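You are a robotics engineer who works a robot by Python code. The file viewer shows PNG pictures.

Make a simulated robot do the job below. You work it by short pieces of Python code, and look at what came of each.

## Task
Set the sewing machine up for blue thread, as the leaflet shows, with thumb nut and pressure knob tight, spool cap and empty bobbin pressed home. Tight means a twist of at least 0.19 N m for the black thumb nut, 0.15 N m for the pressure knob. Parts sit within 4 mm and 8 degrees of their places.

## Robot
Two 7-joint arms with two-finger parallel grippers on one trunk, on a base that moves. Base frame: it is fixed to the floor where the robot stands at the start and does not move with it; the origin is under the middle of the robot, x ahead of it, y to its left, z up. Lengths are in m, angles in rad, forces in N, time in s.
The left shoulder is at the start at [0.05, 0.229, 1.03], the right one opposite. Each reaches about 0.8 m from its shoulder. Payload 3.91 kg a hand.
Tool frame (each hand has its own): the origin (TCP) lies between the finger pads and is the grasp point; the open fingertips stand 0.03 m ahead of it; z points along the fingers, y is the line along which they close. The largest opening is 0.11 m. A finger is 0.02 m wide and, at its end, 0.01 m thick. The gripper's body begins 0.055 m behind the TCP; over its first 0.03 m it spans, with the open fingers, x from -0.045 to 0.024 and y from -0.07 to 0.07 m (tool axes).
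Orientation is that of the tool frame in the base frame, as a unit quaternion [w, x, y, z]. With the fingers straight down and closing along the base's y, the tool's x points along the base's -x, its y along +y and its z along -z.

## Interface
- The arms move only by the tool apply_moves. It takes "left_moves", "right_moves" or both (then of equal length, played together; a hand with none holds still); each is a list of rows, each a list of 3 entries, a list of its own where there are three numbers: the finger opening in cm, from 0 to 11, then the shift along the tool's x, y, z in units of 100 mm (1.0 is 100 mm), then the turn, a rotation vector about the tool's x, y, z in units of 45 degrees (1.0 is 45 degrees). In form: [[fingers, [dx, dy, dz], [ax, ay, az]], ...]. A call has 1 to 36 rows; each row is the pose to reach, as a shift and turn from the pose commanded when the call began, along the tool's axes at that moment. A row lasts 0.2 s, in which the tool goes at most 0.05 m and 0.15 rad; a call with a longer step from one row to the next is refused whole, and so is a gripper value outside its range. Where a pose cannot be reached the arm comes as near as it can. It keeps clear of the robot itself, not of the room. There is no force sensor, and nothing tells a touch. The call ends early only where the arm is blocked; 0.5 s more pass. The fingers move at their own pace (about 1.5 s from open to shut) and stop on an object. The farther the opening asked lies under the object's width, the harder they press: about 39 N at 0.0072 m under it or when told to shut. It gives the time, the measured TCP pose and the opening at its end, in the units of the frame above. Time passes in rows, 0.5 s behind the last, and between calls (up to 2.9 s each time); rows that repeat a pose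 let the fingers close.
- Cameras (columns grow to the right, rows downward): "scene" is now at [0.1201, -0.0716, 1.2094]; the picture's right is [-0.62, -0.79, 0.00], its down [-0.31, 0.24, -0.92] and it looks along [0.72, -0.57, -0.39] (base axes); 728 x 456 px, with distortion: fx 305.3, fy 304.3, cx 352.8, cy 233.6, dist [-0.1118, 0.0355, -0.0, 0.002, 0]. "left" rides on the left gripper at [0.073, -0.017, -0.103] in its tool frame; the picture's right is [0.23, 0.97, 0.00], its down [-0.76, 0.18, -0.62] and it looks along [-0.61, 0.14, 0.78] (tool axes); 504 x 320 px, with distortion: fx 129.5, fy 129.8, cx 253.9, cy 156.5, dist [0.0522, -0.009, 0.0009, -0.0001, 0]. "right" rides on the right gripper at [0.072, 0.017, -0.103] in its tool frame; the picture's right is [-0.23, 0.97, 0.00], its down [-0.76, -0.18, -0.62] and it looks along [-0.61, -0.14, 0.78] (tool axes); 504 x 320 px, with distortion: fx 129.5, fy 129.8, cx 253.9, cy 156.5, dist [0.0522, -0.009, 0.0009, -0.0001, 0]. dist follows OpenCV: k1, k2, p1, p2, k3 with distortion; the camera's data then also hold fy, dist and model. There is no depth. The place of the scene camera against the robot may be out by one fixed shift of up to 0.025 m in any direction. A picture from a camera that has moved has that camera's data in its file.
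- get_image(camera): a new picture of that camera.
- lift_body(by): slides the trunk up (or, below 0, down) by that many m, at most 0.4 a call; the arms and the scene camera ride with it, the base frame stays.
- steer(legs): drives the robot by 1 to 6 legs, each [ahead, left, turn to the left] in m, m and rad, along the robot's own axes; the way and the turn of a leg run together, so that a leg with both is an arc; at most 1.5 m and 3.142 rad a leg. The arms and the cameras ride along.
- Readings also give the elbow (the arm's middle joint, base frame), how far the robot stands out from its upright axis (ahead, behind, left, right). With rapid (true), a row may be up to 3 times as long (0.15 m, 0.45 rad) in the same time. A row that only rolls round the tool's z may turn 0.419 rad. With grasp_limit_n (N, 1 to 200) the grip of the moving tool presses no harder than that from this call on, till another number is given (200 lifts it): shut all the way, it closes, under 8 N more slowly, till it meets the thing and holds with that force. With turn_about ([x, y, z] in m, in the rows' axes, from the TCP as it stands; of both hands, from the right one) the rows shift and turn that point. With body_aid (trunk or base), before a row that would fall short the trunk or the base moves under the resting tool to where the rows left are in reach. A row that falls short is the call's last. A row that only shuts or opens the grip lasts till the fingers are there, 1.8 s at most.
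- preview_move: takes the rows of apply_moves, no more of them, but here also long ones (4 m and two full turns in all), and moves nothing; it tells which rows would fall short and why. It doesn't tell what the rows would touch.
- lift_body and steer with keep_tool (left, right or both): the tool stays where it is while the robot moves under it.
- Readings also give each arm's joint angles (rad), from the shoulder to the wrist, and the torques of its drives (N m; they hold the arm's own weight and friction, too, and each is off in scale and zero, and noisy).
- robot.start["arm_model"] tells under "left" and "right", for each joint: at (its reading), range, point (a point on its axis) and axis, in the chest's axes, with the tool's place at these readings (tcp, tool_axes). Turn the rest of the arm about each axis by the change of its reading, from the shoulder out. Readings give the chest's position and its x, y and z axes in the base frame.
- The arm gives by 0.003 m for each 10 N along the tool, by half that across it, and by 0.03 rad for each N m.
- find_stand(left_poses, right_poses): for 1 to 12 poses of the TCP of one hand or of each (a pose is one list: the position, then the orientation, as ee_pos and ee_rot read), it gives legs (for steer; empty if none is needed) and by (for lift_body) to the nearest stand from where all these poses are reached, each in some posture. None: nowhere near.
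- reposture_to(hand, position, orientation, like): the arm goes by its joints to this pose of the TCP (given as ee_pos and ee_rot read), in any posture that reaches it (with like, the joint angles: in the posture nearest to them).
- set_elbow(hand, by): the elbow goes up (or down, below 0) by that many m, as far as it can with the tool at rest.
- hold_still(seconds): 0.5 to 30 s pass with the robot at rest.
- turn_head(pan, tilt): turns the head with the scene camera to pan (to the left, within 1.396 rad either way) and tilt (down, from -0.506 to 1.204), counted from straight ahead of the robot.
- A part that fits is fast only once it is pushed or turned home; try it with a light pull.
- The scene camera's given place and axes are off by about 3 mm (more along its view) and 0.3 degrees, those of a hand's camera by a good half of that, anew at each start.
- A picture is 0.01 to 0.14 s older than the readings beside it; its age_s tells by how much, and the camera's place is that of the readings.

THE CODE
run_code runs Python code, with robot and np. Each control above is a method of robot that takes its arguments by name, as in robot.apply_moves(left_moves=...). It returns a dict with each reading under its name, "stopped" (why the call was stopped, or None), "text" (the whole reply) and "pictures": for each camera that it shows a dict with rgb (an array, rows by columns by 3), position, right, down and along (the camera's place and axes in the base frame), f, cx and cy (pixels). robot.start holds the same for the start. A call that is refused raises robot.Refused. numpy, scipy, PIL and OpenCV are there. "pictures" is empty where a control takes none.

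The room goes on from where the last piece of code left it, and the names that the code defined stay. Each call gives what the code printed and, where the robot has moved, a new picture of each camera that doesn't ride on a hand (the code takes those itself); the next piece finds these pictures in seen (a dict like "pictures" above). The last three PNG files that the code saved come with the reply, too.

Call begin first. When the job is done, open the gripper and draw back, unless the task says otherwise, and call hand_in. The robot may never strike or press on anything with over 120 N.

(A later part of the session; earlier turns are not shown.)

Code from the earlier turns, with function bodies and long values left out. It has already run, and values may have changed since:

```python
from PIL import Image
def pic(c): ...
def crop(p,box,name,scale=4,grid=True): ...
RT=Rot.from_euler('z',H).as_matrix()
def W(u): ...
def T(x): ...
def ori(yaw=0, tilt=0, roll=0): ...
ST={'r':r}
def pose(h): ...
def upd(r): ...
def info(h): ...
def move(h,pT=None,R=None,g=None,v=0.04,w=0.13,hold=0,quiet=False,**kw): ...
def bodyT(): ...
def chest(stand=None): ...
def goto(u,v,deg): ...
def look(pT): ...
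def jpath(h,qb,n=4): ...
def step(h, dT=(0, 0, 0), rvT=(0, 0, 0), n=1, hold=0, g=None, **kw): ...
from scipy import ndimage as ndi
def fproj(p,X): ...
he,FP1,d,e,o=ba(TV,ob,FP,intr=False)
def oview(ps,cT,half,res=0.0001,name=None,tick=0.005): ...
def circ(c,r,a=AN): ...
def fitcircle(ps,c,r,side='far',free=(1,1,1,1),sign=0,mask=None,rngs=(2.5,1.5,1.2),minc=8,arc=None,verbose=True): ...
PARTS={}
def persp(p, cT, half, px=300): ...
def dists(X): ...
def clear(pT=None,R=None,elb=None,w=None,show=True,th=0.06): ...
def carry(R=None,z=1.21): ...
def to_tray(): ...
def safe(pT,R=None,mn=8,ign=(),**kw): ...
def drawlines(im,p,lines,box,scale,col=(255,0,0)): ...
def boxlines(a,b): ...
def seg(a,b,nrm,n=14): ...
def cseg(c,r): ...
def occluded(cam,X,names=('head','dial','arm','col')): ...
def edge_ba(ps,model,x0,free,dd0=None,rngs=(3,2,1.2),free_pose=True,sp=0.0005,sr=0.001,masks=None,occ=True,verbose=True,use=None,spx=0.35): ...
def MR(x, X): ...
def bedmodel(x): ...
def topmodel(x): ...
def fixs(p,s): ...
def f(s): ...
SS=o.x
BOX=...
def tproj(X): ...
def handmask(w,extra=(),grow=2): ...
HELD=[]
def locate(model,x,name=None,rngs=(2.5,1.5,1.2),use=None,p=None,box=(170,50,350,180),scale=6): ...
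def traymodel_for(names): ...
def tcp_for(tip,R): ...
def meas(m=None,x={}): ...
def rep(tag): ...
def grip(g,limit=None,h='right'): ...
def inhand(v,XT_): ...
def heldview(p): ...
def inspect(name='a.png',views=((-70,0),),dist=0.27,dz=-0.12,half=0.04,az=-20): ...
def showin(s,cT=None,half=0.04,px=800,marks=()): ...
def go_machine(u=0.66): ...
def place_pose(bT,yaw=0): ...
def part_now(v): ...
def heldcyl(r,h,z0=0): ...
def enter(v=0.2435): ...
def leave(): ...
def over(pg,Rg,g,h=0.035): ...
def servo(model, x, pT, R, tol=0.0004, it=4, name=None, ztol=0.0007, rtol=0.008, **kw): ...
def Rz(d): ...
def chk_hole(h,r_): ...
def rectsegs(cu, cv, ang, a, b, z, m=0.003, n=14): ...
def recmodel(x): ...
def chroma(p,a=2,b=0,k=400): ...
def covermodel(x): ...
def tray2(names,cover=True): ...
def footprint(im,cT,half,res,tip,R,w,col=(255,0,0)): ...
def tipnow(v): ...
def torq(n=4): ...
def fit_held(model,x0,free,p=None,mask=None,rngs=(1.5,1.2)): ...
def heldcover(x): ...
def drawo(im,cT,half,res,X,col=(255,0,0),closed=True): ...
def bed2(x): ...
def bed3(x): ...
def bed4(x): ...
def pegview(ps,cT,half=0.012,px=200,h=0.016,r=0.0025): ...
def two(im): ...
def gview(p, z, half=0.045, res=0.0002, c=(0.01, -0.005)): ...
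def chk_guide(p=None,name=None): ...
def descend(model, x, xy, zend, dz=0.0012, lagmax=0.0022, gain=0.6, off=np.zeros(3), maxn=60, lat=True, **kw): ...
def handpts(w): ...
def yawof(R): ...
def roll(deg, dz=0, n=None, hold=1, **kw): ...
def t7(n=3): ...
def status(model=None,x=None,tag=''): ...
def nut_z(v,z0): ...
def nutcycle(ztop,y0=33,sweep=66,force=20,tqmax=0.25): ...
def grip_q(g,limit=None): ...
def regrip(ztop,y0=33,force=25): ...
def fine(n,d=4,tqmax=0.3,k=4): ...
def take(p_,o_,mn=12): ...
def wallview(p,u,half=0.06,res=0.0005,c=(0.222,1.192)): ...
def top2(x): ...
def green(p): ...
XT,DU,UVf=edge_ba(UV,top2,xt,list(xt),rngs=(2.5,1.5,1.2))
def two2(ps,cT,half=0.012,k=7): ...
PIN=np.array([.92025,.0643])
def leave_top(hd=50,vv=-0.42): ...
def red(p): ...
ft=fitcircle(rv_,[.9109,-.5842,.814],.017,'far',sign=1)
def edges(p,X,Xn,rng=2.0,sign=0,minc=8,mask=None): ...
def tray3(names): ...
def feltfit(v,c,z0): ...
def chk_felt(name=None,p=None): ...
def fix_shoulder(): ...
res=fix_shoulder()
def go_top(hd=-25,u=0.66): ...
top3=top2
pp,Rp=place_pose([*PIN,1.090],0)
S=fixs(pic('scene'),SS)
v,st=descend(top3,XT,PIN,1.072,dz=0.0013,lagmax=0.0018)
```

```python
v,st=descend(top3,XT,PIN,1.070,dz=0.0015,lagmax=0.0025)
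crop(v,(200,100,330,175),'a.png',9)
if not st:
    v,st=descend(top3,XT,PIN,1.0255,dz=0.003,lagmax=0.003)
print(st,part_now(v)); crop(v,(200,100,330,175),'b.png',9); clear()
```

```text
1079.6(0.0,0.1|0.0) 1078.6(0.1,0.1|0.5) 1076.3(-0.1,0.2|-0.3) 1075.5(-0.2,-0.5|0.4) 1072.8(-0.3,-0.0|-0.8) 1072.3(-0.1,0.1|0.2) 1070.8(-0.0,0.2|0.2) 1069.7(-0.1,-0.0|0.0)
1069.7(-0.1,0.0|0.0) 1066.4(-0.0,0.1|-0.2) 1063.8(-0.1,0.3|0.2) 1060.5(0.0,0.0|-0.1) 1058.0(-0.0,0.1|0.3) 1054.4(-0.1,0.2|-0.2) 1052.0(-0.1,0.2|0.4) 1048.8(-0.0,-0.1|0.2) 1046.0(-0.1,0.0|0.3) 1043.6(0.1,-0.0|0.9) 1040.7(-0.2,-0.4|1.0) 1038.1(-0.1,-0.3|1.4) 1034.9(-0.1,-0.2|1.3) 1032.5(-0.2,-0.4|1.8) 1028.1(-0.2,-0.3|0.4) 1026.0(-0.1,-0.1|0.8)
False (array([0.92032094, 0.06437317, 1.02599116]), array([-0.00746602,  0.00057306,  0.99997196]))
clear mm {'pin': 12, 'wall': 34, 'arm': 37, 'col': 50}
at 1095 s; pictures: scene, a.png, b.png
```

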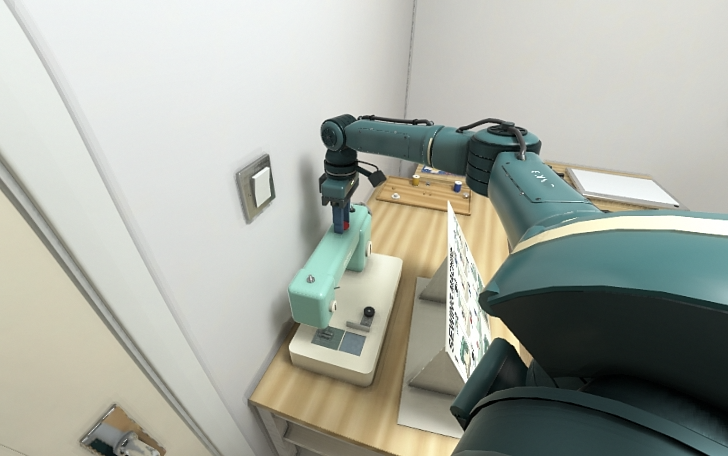

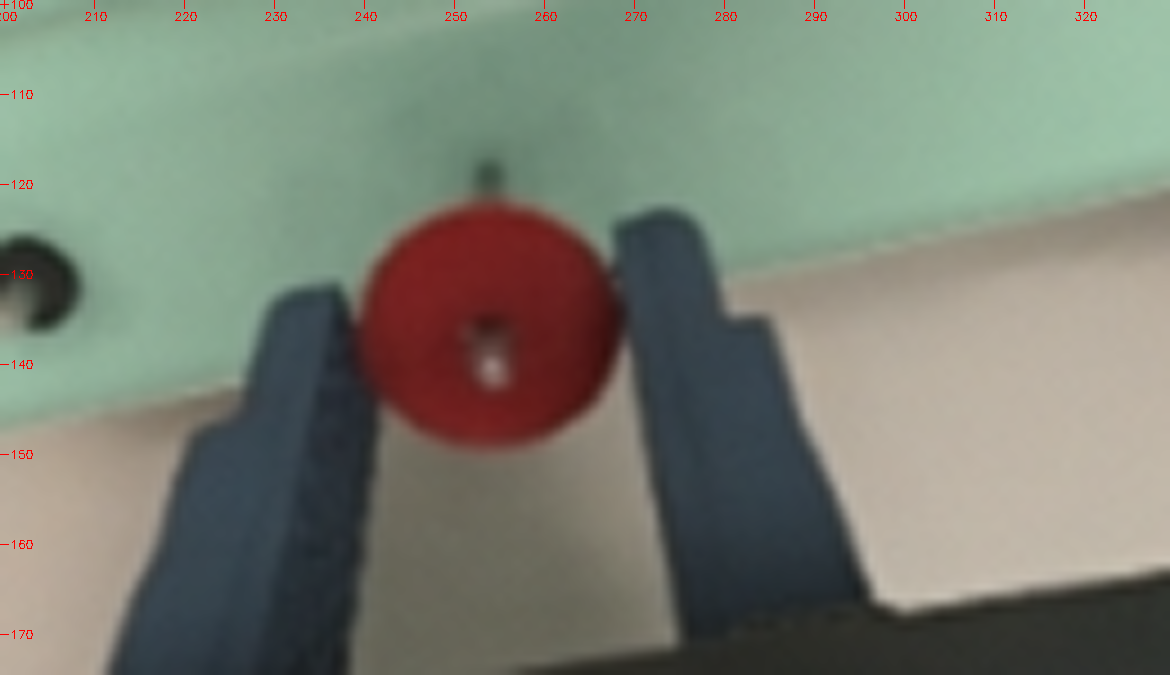

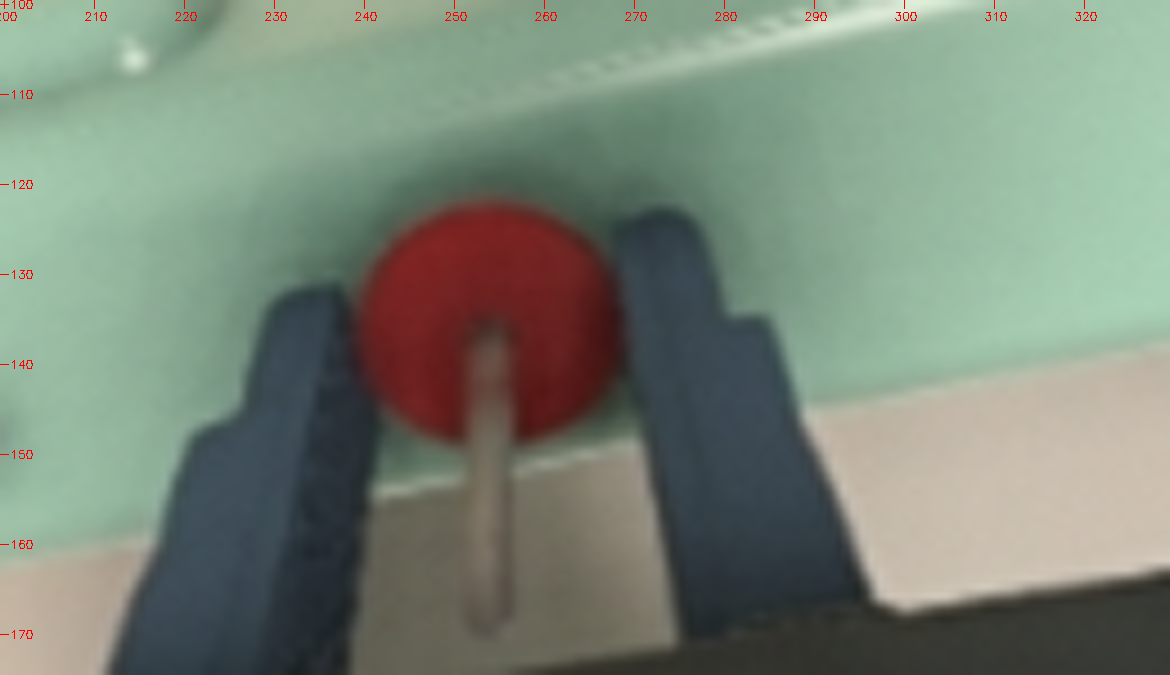

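```python
PINV=[v]
grip(5.0); HELD[:]=[]
step('right',(0,0,0.015),n=3,hold=1); PINV.append(locate(top3,XT))
step('right',(0,0,0.025),n=3,hold=1); PINV.append(locate(top3,XT))
step('right',(0,0,0.03),n=3,hold=1,g=8); PINV.append(locate(top3,XT))
S=fixs(pic('scene'),SS)
safe([0.90,0.08,1.125],ori(-70,0,0),hold=1,ign=('pin',)); PINV.append(locate(top3,XT))
safe([0.90,0.05,1.125],ori(60,0,0),hold=1,ign=('pin',)); PINV.append(locate(top3,XT))
Image.fromarray(np.hstack([persp(p,[*PIN,1.04],0.04,400)[0] for p in (PINV[1],PINV[3],PINV[4],S)])).save('b.png')
Image.fromarray(pegview(PINV,np.array([*PIN,1.074]),0.01)).save('a.png')
FT=fitcircle([red(p) for p in PINV[1:]],[*PIN,1.025],ft[3],'far',sign=1,free=(1,1,1,0),mask=handmask(0.05))
FB=fitcircle([red(p) for p in PINV[1:]],[*FT[:2],1.023],ft[3],'near',sign=1,free=(0,0,1,0),mask=handmask(0.05))
```

```text
width 0.0501
right T [0.9003 0.0792 1.1251] z [-0.001 -0.002 -1.   ] y [ 0.941  0.338 -0.001] w 0.0802 q [ 1.63  1.14 -1.55  1.29  1.57 -1.65  0.93] elb [0.618 0.187 1.292]
right T [0.899  0.0508 1.1252] z [ 0.003  0.003 -1.   ] y [-0.868  0.497 -0.001] w 0.0802 q [ 1.61  1.1  -1.53  1.14  1.56 -1.65 -1.46] elb [0.632 0.187 1.29 ]
circle [ 920.61   64.5  1020.62   17.11] n 180 med 0.23
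circle [ 920.61   64.5  1024.12   17.11] n 153 med 0.227
at 1106 s; pictures: scene, b.png, a.png
```

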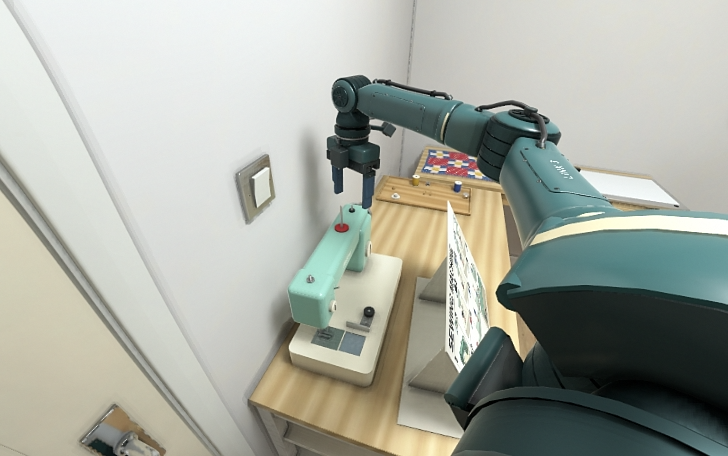

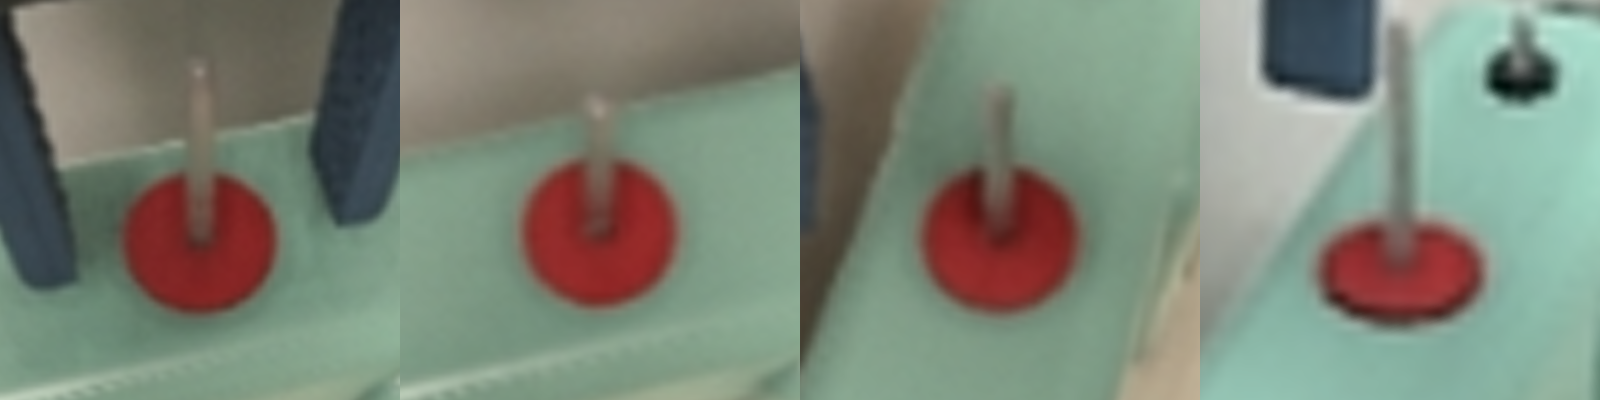

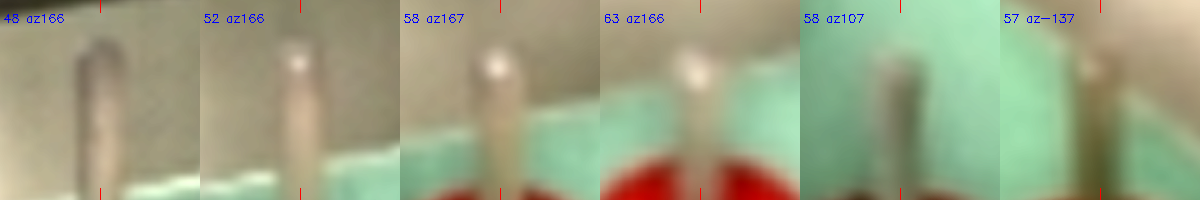

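```python
def leave_top(hd=25,vv=-0.38):
    c,C=chest(); p=c+C@np.array([0.36,-0.38,0]); p[2]=1.21
    P,_=pose('right'); q=T(P)
    if q[2]<1.15: safe([q[0],q[1],1.16],quiet=True,ign=('pin',))
    safe(p,ori(-20,0,0),quiet=True); clear()
    (x,y),h,z=bodyT()
    goto(x,0.76,h); goto(0.11,0.76,25); goto(0.11,vv,hd); goto(0.15,vv,hd); info('right')
leave_top()
Rg=ori(0,0,0); c=FP1['bspool']
tip=np.array([.6428,-.6479,0.8062]); pg=tcp_for(tip,Rg)
over(pg,Rg,3.8,h=0.065)
tm=traymodel_for(['bspool','ebob'])
v=servo(tm,{},pg+[0,0,0.048],Rg,name='a.png',tol=0.0005,rtol=0.005,it=4)
```

```text
clear mm {}
body (array([0.657, 0.763]), np.float64(-25.3), 1.2834) [0.407, 0.295, 0.439, 0.593]
body (array([0.108, 0.757]), np.float64(26.4), 1.2837) [0.408, 0.295, 0.438, 0.593]
body (array([ 0.113, -0.365]), np.float64(24.6), 1.2832) [0.408, 0.295, 0.439, 0.593]
body (array([ 0.146, -0.379]), np.float64(24.9), 1.2842) [0.408, 0.295, 0.438, 0.594]
right T [ 0.633  -0.5712  1.208 ] z [-0.003 -0.003 -1.   ] y [-0.503  0.864 -0.002] w 0.0802 q [ 1.76  1.4  -1.39  2.    1.76 -1.9   0.55] elb [ 0.481 -0.808  1.303]
right T [ 0.6428 -0.6485  0.899 ] z [ 0.002  0.002 -1.   ] y [0.002 1.    0.002] w 0.0383 q [ 1.31  1.53 -1.8   1.88  1.4  -1.11  0.83] elb [ 0.444 -0.832  1.224]
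 err mm [  0.21   0.99 -16.06] mrad [-1.9  1.2  0.6] corr [-0.2 -0.1  0.5]
 err mm [ 0.52 -1.3  -1.62] mrad [-2.1 -0.2  1.3] corr [0.3 0.2 0.6]
 err mm [-0.41 -1.16  0.6 ] mrad [-1.8  0.3  0.3] corr [ 0.4 -0.2  0.8]
 err mm [-0.12 -0.   -0.19] mrad [-2.   0.6  0.2] corr [-0.   0.4  0.2]
at 1133 s; pictures: scene, a.png
```

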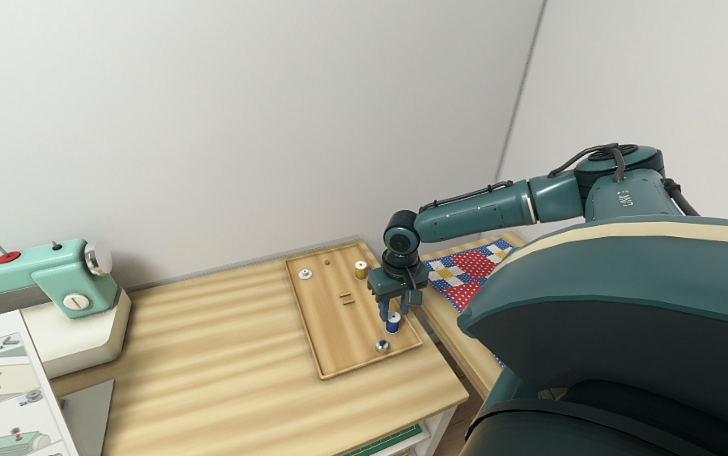

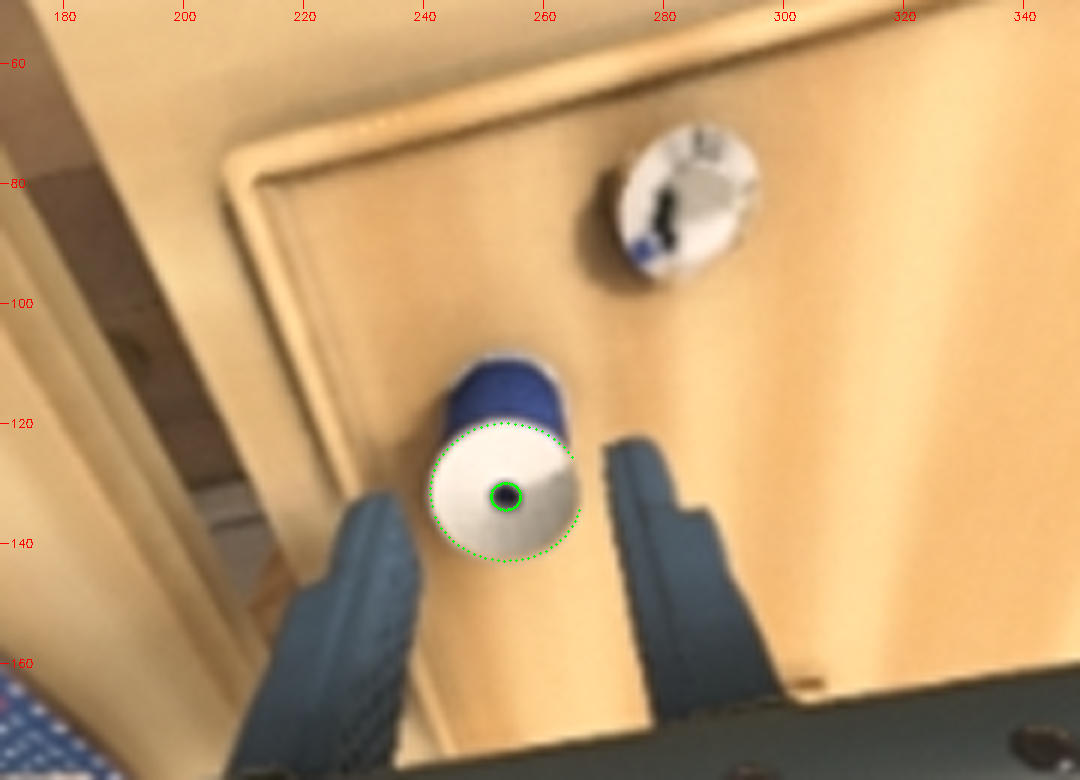

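```python
IH={'b':np.array([0,0,0.03]),'R':np.eye(3)}
v,st=descend(tm,{},tip[:2],0.8068,dz=0.005,lagmax=0.004)
v=servo(tm,{},pg+[0,0,0.0003],Rg,tol=0.0004,it=4,rtol=0.005)
grip(0,15)
v1=locate(traymodel_for(['ebob']),{},name='a.png'); print((tipnow(v1)*1000).round(2),(tip*1000).round(2))
c2=fitcircle([v1],FP1['bspool'],.003,'all',free=(1,1,0,0),mask=False,sign=1)
c3=fitcircle([v1],PARTS['bspool'][:3],PARTS['bspool'][3],'all',free=(1,1,0,1),mask=v1['mask'])
c4=fitcircle([v1],[.6428,-.6479,.8052],.0153,'near',free=(1,1,0,0),mask=v1['mask'],rngs=(1.2,1))
IH={'b':inhand(v1,[c2[0],c2[1],.805]),'R':v1['tool'][1].T@RT}; print(IH['b']*1000)
```

```text
854.4(-0.1,-0.0|0.0) 849.9(0.4,0.4|0.5) 843.5(-0.2,0.3|-0.9) 838.3(0.0,0.6|-1.1) 833.4(-0.0,-0.4|-1.0) 827.5(-1.3,0.8|-2.0) 822.5(0.8,-0.2|-2.0) 817.5(0.7,-0.7|-1.9) 812.8(-0.8,-0.2|-1.6) 808.2(1.1,-0.6|-1.2) 806.0(0.5,-0.3|-0.5)
 err mm [ 0.49 -0.32  0.49] mrad [-2.3  0.3  1.5] corr [0.1 1.  0.8]
 err mm [ 0.52 -0.29  0.57] mrad [-2.   0.3  1.5] corr [0.2 1.  0.8]
 err mm [-0.31 -0.12 -0.52] mrad [-1.7  0.6  0.9] corr [-0.1  1.1  0.1]
width 0.0282
[ 643.7  -648.95  806.98] [ 642.8 -647.9  806.2]
circle [ 643.16 -648.67  847.8     3.  ] n 52 med 0.068
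circle [ 642.65 -648.7   847.54   15.96] n 22 med 0.051
Traceback (most recent call last):
  File "code108", line 9, in <module>
    c4=fitcircle([v1],[.6428,-.6479,.8052],.0153,'near',free=(1,1,0,0),mask=v1['mask'],rngs=(1.2,1))
  File "code32", line 35, in fitcircle
    o=least_squares(f,x[fr],loss='cauchy',f_scale=0.2,x_scale=0.001); x[fr]=o.x
  File "code32", line 34, in f
    return np.concatenate([((fproj(p,X[ok])-uv)*nn).sum(1) for p,ok,uv,nn in D])
           ~~~~~~~~~~~~~~^^^^^^^^^^^^^^^^^^^^^^^^^^^^^^^^^^^^^^^^^^^^^^^^^^^^^^^
ValueError: need at least one array to concatenate
at 1142 s; pictures: scene, a.png
```

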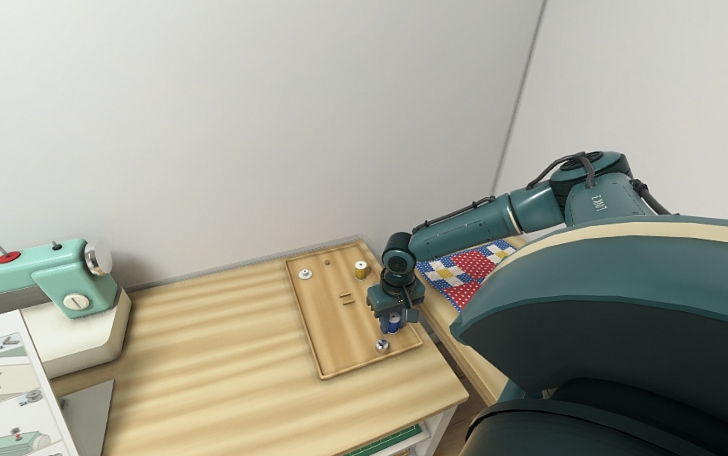

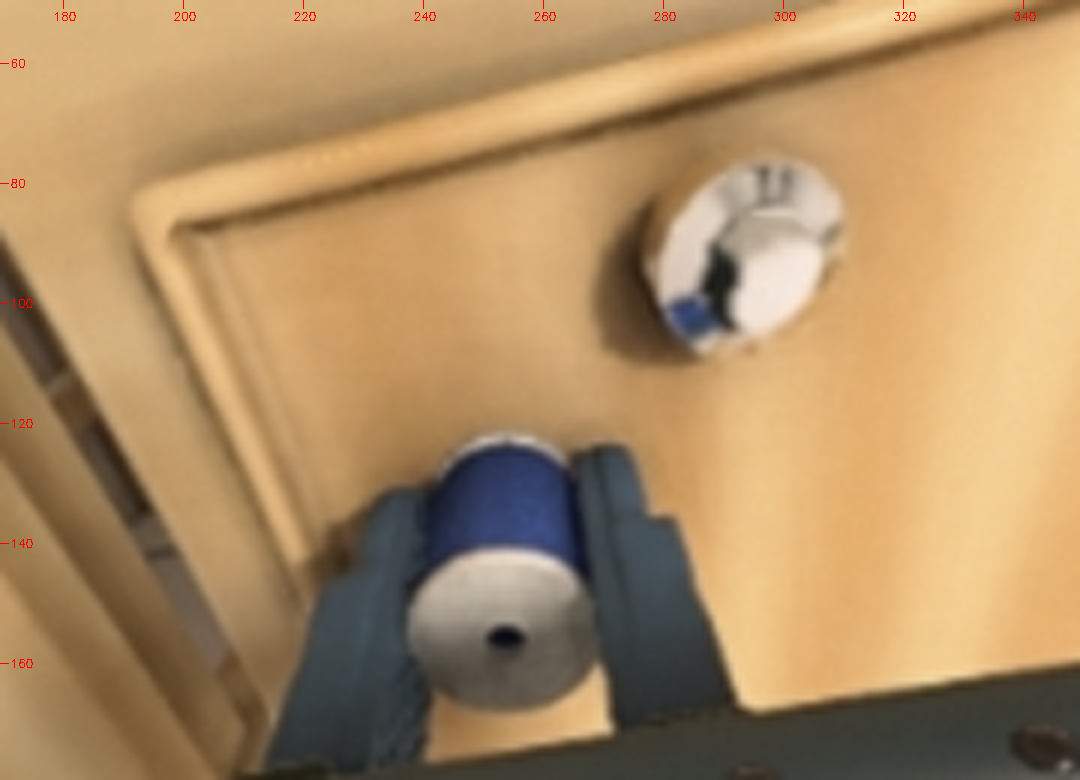

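```python
IH={'b':np.array([0.00045,0.00025,0.032]),'R':v1['tool'][1].T@RT}
step('right',(0,0,0.06),n=8,hold=1); chk_hole(.0428,.003)
move('right',[0.68,-0.58,1.05],ori(0,0,0),quiet=True)
upd(robot.lift_body(by=0.06))
I1=inspect(views=((0,0),(-88,0)),dz=-0.07)
Image.fromarray(np.hstack([showin(s,half=0.04,px=700,cT=T(s['hand'][0]+s['hand'][1]@np.array([0,0,0.012]))) for s in I1])).save('b.png'); info('right'); chk_hole(.0428,.003)
```

```text
circle [ 0.14 -0.02 42.8   3.  ] n 67 med 0.136
off by 0.0031 0.004
elev 13.0 dist 0.263
elev 13.8 dist 0.262
right T [ 0.5512 -0.3281  1.4126] z [ 0.003  0.001 -1.   ] y [0.992 0.128 0.003] w 0.0282 q [ 2.63  0.44 -2.03  1.48  2.48 -1.76  2.78] elb [ 0.472 -0.61   1.531]
circle [-0.09 -0.11 42.8   3.  ] n 55 med 0.12
at 1155 s; pictures: scene, b.png
```

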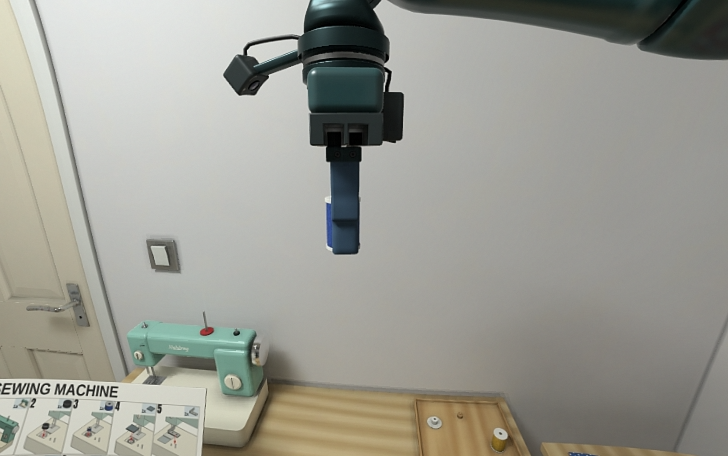

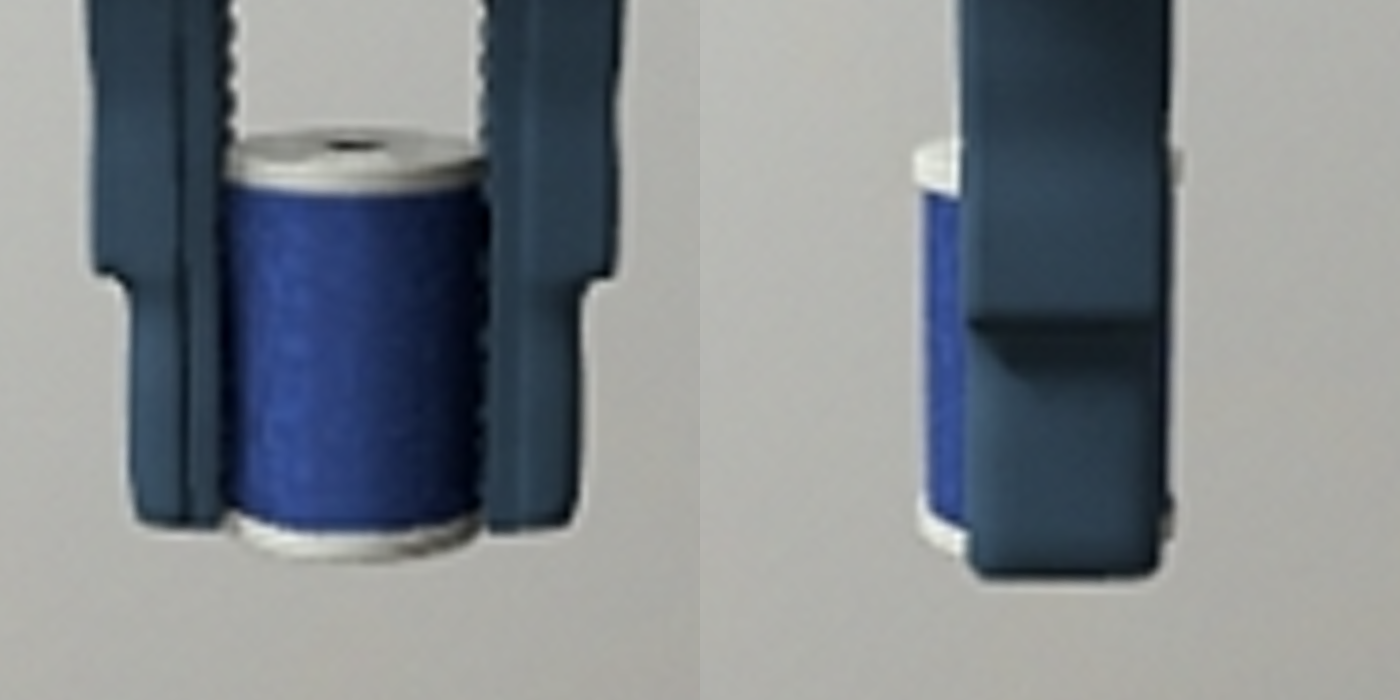

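```python
s=I1[1]; P,R=s['hand']; cam=R.T@(s['position']-P); print('cam in tool',cam)
cT=T(P+R@np.array([0,0,0.012]))
def topx(Xt):
    o=s['position']; c=W(cT); f=c-o; d=np.linalg.norm(f); f/=d; rg=np.cross(f,[0,0,1.]); rg/=np.linalg.norm(rg)
    X=P+R@np.array(Xt)-o; return 350+(X@rg)/(X@f)*d/0.04*350
sg=np.sign(cam[1])
print('finger', [round(topx([x,sg*y,0.02]),1) for x in (.01,-.01) for y in (.014,.022)], 'far finger',[round(topx([x,-sg*y,0.02]),1) for x in (.01,-.01) for y in (.014,.022)],'spool',topx([.00045,0,0.02]))
im=showin(s,half=0.04,px=700,cT=cT).astype(float)
for row in (160,450,525): 
    g=np.abs(np.gradient(im[row].mean(1)))+np.abs(np.gradient(im[row,:,2]-im[row,:,0])); 
    from scipy.signal import find_peaks
    print(row,find_peaks(ndi.gaussian_filter1d(g,2),height=1.0)[0])
```

```text
cam in tool [ 0.0053216  -0.2545123  -0.05141149]
finger [np.float64(261.0), np.float64(259.8), np.float64(444.1), np.float64(448.7)] far finger [np.float64(264.9), np.float64(265.9), np.float64(430.1), np.float64(426.6)] spool 346.06862460165144
elev 13.8 dist 0.262
160 [214 223 259 281 470 483]
450 [227 263 272 283 290 434 442 468]
525 [221 251 271 290 296 440 449 461 472 489]
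at 1155 s; pictures: none, as the robot has not moved
```

```python
def flip_test(zt=0.012,half=0.03,px=750):
    s1=fixs(pic('scene'),SS); P,R=pose('right'); cT=T(P+R@np.array([0,0,zt])); q1=ST['r']['right_joint angles']
    sgn=-1 if q1[6]>0.5 else 1
    roll(sgn*180,n=12,hold=2); s2=fixs(pic('scene'),SS); q2=ST['r']['right_joint angles']
    print(q1,q2,(T(pose('right')[0]-P)*1000).round(1))
    a=persp(s1,cT,half,px)[0]; b=persp(s2,cT,half,px)[0]
    return a,b
a,b=flip_test()
for im in (a,b):
    im_=im.astype(float)
    for row in (130,330,480,590):
        g=np.abs(np.gradient(im_[row].mean(1)))+np.abs(np.gradient(im_[row,:,2]-im_[row,:,0]))
        print(row,find_peaks(ndi.gaussian_filter1d(g,3),height=0.8)[0])
Image.fromarray(np.hstack([a,b])).save('a.png')
```

```text
[2.632, 0.442, -2.026, 1.485, 2.48, -1.759, 2.782] [2.372, 0.506, -1.639, 1.485, 2.265, -1.93, -0.175] [ 0.5  0.1 -0.3]
130 [182 206 218 246 277 532 548 561]
330 [196 257 548]
480 [198 252 502 545]
590 [186 200 251 264 278 301 503 530 552 574]
130 [213 244 276 527 544 592]
330 [223 255 537 577]
480 [228 252 262 291 502 535 548 573]
590 [217 229 250 262 502 536 578]
at 1158 s; pictures: scene, a.png
```

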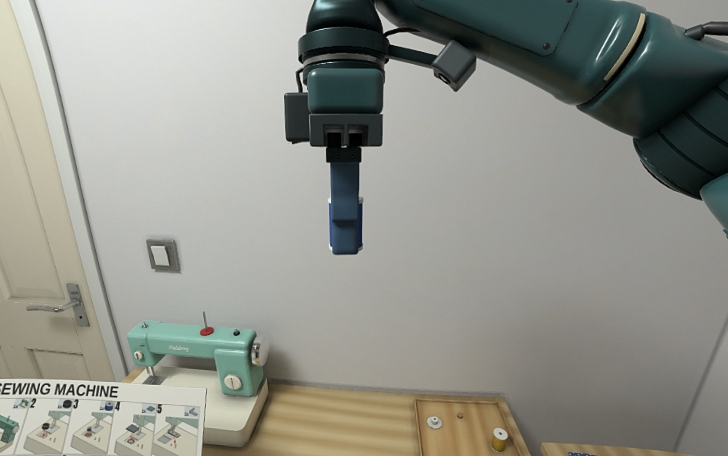

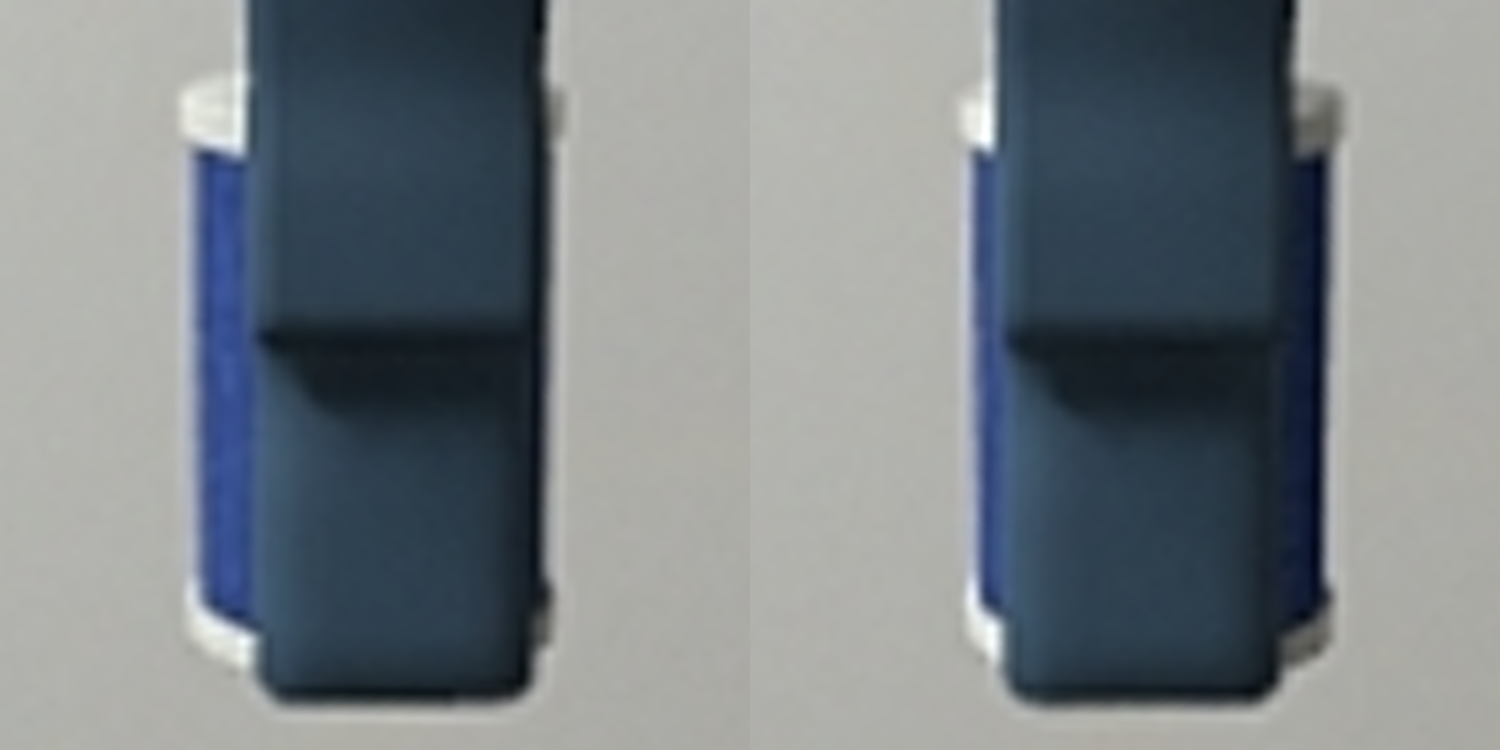

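```python
IH['b']=np.array([0.0009,0.00025,0.0324])
carry(ori(25,0,0)); go_top(); look([0.9,0.1,1.03])
HELD[:]=heldcyl(.0156,.043)
def top4(x):
    C=top2(x); return C
pp,Rp=place_pose([*PIN,1.088],0)
safe([0.88,0.10,1.17],Rp,quiet=True)
safe(pp+[0,0,0.01],Rp,hold=1);clear()
v=servo(top3,XT,pp,Rp,tol=0.0003,name='a.png',it=6,rtol=0.004)
print(part_now(v)); clear()
hv=heldview(v); im=oview([hv],[0,0,.0428],0.025,0.0001); drawo(im,[0,0],0.025,0.0001,circ([0,0,0],.0154)); drawo(im,[0,0],0.025,0.0001,circ([0,0,0],.0031))
im2=oview([hv],[0,0,.000],0.025,0.0001); drawo(im2,[0,0],0.025,0.0001,circ([0,0,0],.0154)); Image.fromarray(np.hstack([im,im2])).save('b.png')
```

```text
right T [ 0.6346 -0.573   1.2098] z [-0.003  0.003 -1.   ] y [-0.423  0.906  0.004] w 0.0282 q [ 2.32  1.39 -2.    1.99  1.82 -1.8   0.6 ] elb [ 0.472 -0.815  1.328]
body (array([ 0.111, -0.357]), np.float64(24.8), 1.2825) [0.408, 0.295, 0.438, 0.594]
body (array([0.102, 0.759]), np.float64(-24.6), 1.2824) [0.408, 0.295, 0.438, 0.595]
body (array([0.653, 0.755]), np.float64(-24.5), 1.2828) [0.41, 0.295, 0.438, 0.594]
body (array([0.657, 0.726]), np.float64(-24.5), 1.2827) [0.409, 0.295, 0.438, 0.595]
right T [0.8321 0.2291 1.2094] z [-0.002  0.004 -1.   ] y [0.406 0.914 0.003] w 0.0282 q [ 2.32  1.39 -2.    1.99  1.82 -1.8   0.6 ] elb [0.542 0.196 1.327]
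clear mm {}
off by 0.004 0.005
right T [0.9203 0.0628 1.1316] z [-0.002 -0.002 -1.   ] y [ 0.002  1.    -0.002] w 0.0282 q [ 1.95  1.05 -2.07  1.14  1.8  -1.5  -0.38] elb [0.652 0.193 1.338]
clear mm {'wall': 32, 'pin': 56}
 err mm [  0.24   1.03 -10.78] mrad [ 3.5 -2.5  2.4] corr [ 0.1  0.2 -0.3]
 err mm [0.93 0.73 0.2 ] mrad [ 2.7 -4.7  2.8] corr [-0.1 -0.8 -0.2]
 err mm [ 0.13  0.34 -0.5 ] mrad [ 2.8 -4.2  3. ] corr [-0.3 -0.1 -0.8]
 err mm [0.36 0.47 0.1 ] mrad [0.7 4.9 3.7] corr [0.8 0.6 0.7]
 err mm [-0.14  0.17  0.09] mrad [ 2.8 -3.   3.5] corr [ 0.3 -0.6  0.4]
(array([0.92039501, 0.06413915, 1.08791179]), array([0.00299759, 0.00280019, 0.99999159]))
clear mm {'wall': 32, 'pin': 45}
at 1183 s; pictures: scene, a.png, b.png
```

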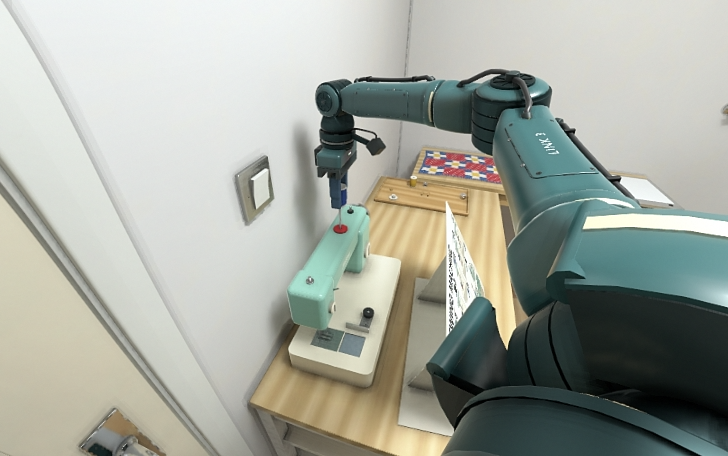

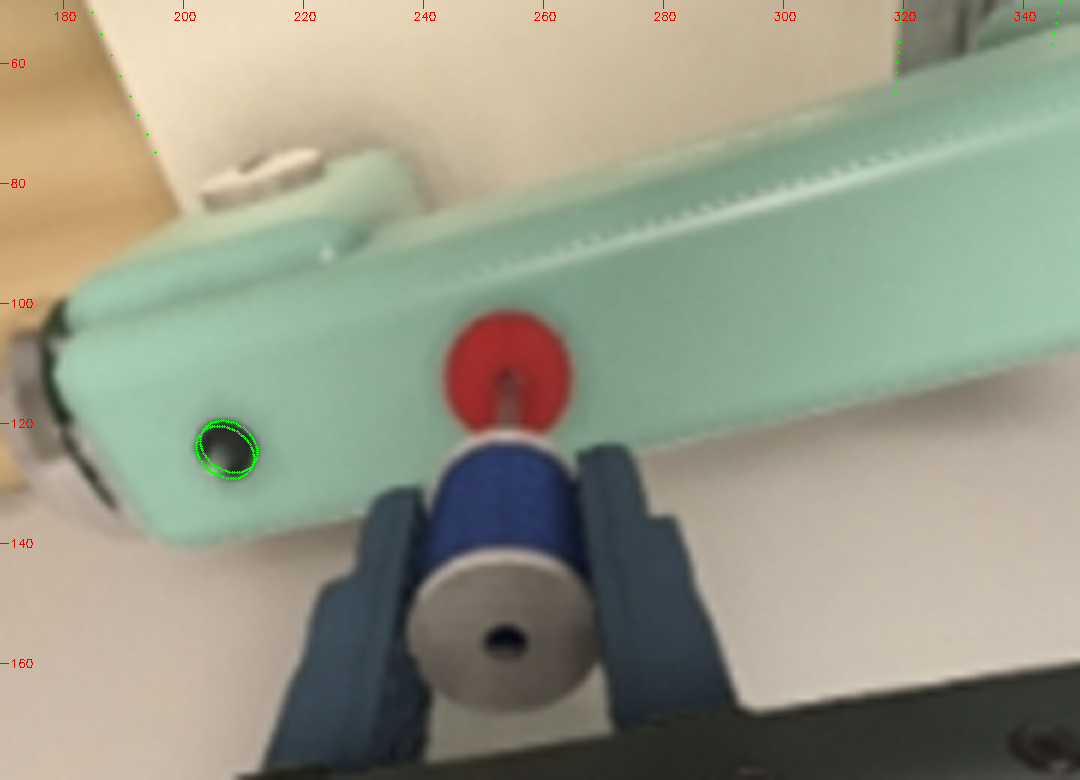

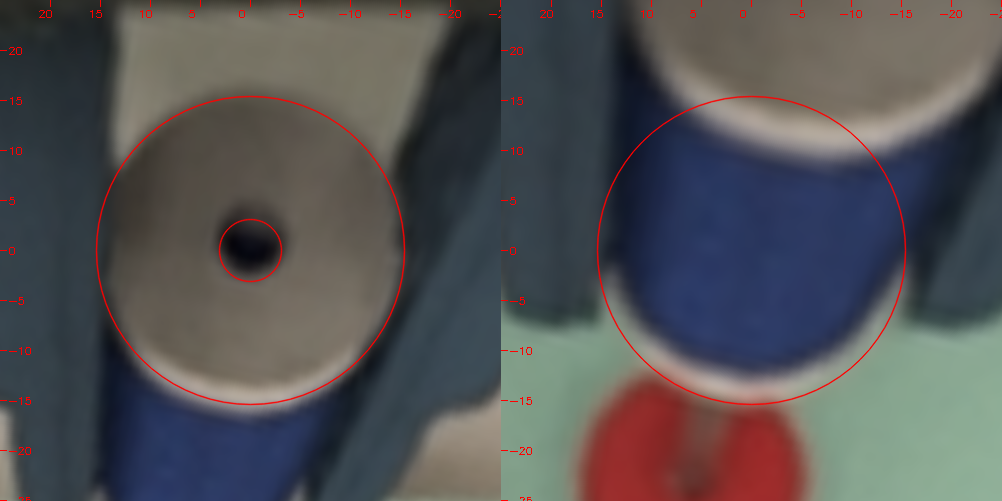

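```python
IH['b']=np.array([0.00065,0.00025,0.032])
v,st=descend(top3,XT,PIN,1.070,dz=0.0013,lagmax=0.0028)
crop(v,(200,100,330,175),'a.png',9)
if not st:
    v,st=descend(top3,XT,PIN,1.030,dz=0.003,lagmax=0.004)
if not st:
    v,st=descend(top3,XT,PIN,1.021,dz=0.001,lagmax=0.0018)
print(st,part_now(v)); crop(v,(200,100,330,175),'b.png',9); clear()
```

```text
1088.3(-0.4,0.1|0.0) 1086.4(-0.4,0.4|-0.7) 1085.4(0.1,-0.6|-0.3) 1084.1(-0.0,-0.5|-0.3) 1082.4(-0.4,0.3|-0.7) 1081.3(1.0,0.6|-0.5) 1079.9(0.0,0.4|-0.6) 1078.3(0.1,-0.1|-0.9) 1077.2(0.0,-0.2|-0.7) 1076.2(0.1,-0.1|-0.5) 1075.0(-0.2,0.7|-0.4) 1074.0(-0.3,0.8|-0.1) 1072.9(0.1,0.3|0.1) 1071.8(-1.1,-0.1|0.3) 1069.6(-0.2,0.4|-0.6) 1069.4(-0.1,-0.4|-0.3)
1069.4(-0.2,-0.4|0.0) 1066.1(0.1,-0.2|-0.3) 1063.1(-0.2,-0.6|-0.2) 1060.3(0.0,-0.4|-0.1) 1057.8(0.1,-0.2|0.4) 1054.6(0.2,-0.2|0.2) 1051.1(0.1,-0.1|-0.3) 1048.1(0.0,0.8|-0.2) 1045.6(0.0,0.7|0.2) 1042.1(0.2,0.3|-0.2) 1038.4(0.3,0.2|-0.9) 1036.6(0.0,-0.2|0.2) 1033.8(0.0,-0.3|0.4) 1030.6(-0.0,-0.4|0.3) 1030.6(-0.1,-0.4|0.9)
1030.6(-0.1,-0.4|0.0) 1029.3(-0.1,-0.3|-0.2) 1028.3(-0.1,-0.3|-0.3) 1027.5(-0.3,0.2|-0.0) 1026.4(-0.2,0.4|-0.2) 1025.3(-0.1,0.4|-0.2) 1024.7(0.2,-0.1|0.1) 1024.0(0.2,0.1|0.4) 1023.9(0.3,0.0|1.4) 1023.9(0.3,0.0|2.3)
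True (array([0.91998599, 0.06425169, 1.02388953]), array([0.00141451, 0.00446483, 0.99998903]))
clear mm {'pin': 10, 'wall': 32, 'arm': 38, 'col': 51}
at 1205 s; pictures: scene, a.png, b.png
```

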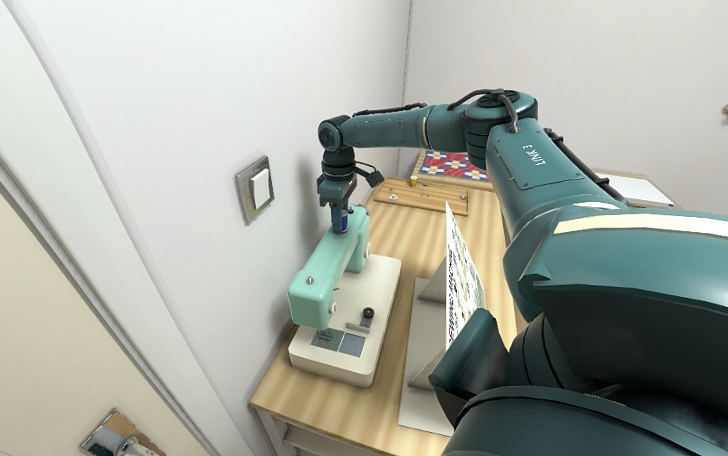

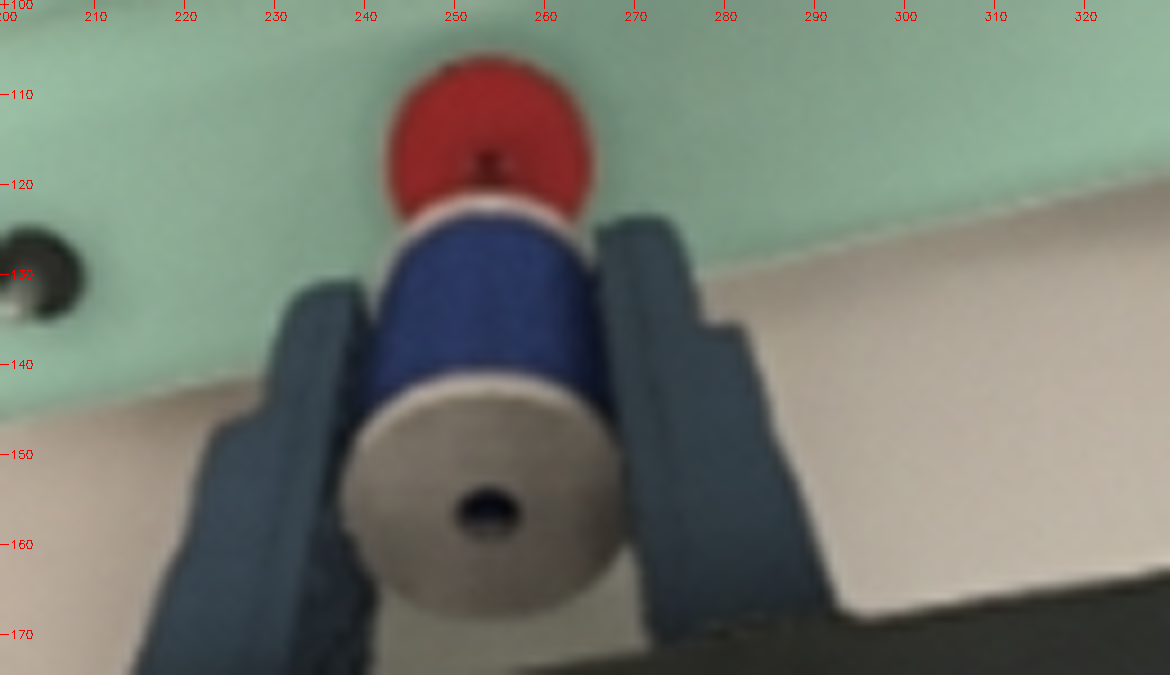

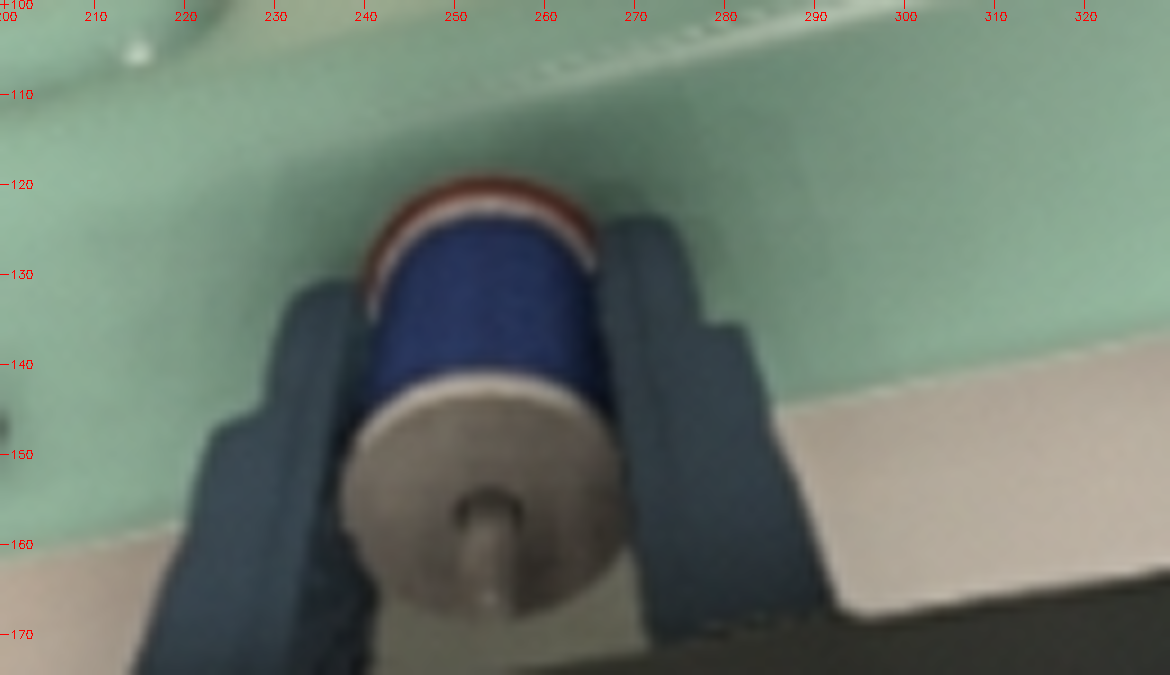

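```python
step('right',(0,0,0.002),hold=1)
grip(4.6); HELD[:]=[]
step('right',(0,0,0.03),n=4,hold=1); PINV=[locate(top3,XT)]
step('right',(0,0,0.04),n=4,hold=1,g=8); PINV.append(locate(top3,XT))
S=fixs(pic('scene'),SS)
BOX['pin']=([0.902,0.046,1.02],[0.938,0.082,1.082])
safe([0.90,0.08,1.125],ori(-70,0,0),hold=1); PINV.append(locate(top3,XT))
safe([0.90,0.05,1.125],ori(60,0,0),hold=1); PINV.append(locate(top3,XT))
Image.fromarray(np.hstack([persp(p,[*PIN,1.05],0.045,400)[0] for p in (PINV[1],PINV[2],PINV[3],S)])).save('b.png')
SPT=fitcircle(PINV[1:],[*PIN,1.067],.0154,'far',free=(1,1,1,0),mask=handmask(0.08))
SPT2=fitcircle(PINV[1:],[*PIN,1.067],.0154,'all',free=(1,1,1,1),mask=handmask(0.08))
```

```text
width 0.0462
right T [0.8998 0.0796 1.1256] z [ 0.001  0.002 -1.   ] y [0.939 0.345 0.001] w 0.0801 q [ 2.04  1.14 -2.15  1.31  1.8  -1.48  0.9 ] elb [0.624 0.192 1.34 ]
right T [0.8996 0.0514 1.1236] z [-0.007  0.002 -1.   ] y [-0.866  0.501  0.007] w 0.0801 q [ 1.93  1.11 -2.03  1.16  1.77 -1.52 -1.46] elb [0.636 0.192 1.33 ]
circle [ 919.28   64.59 1067.23   15.4 ] n 93 med 0.17
circle [ 919.23   64.53 1067.11   15.32] n 188 med 0.166
at 1215 s; pictures: scene, b.png
```

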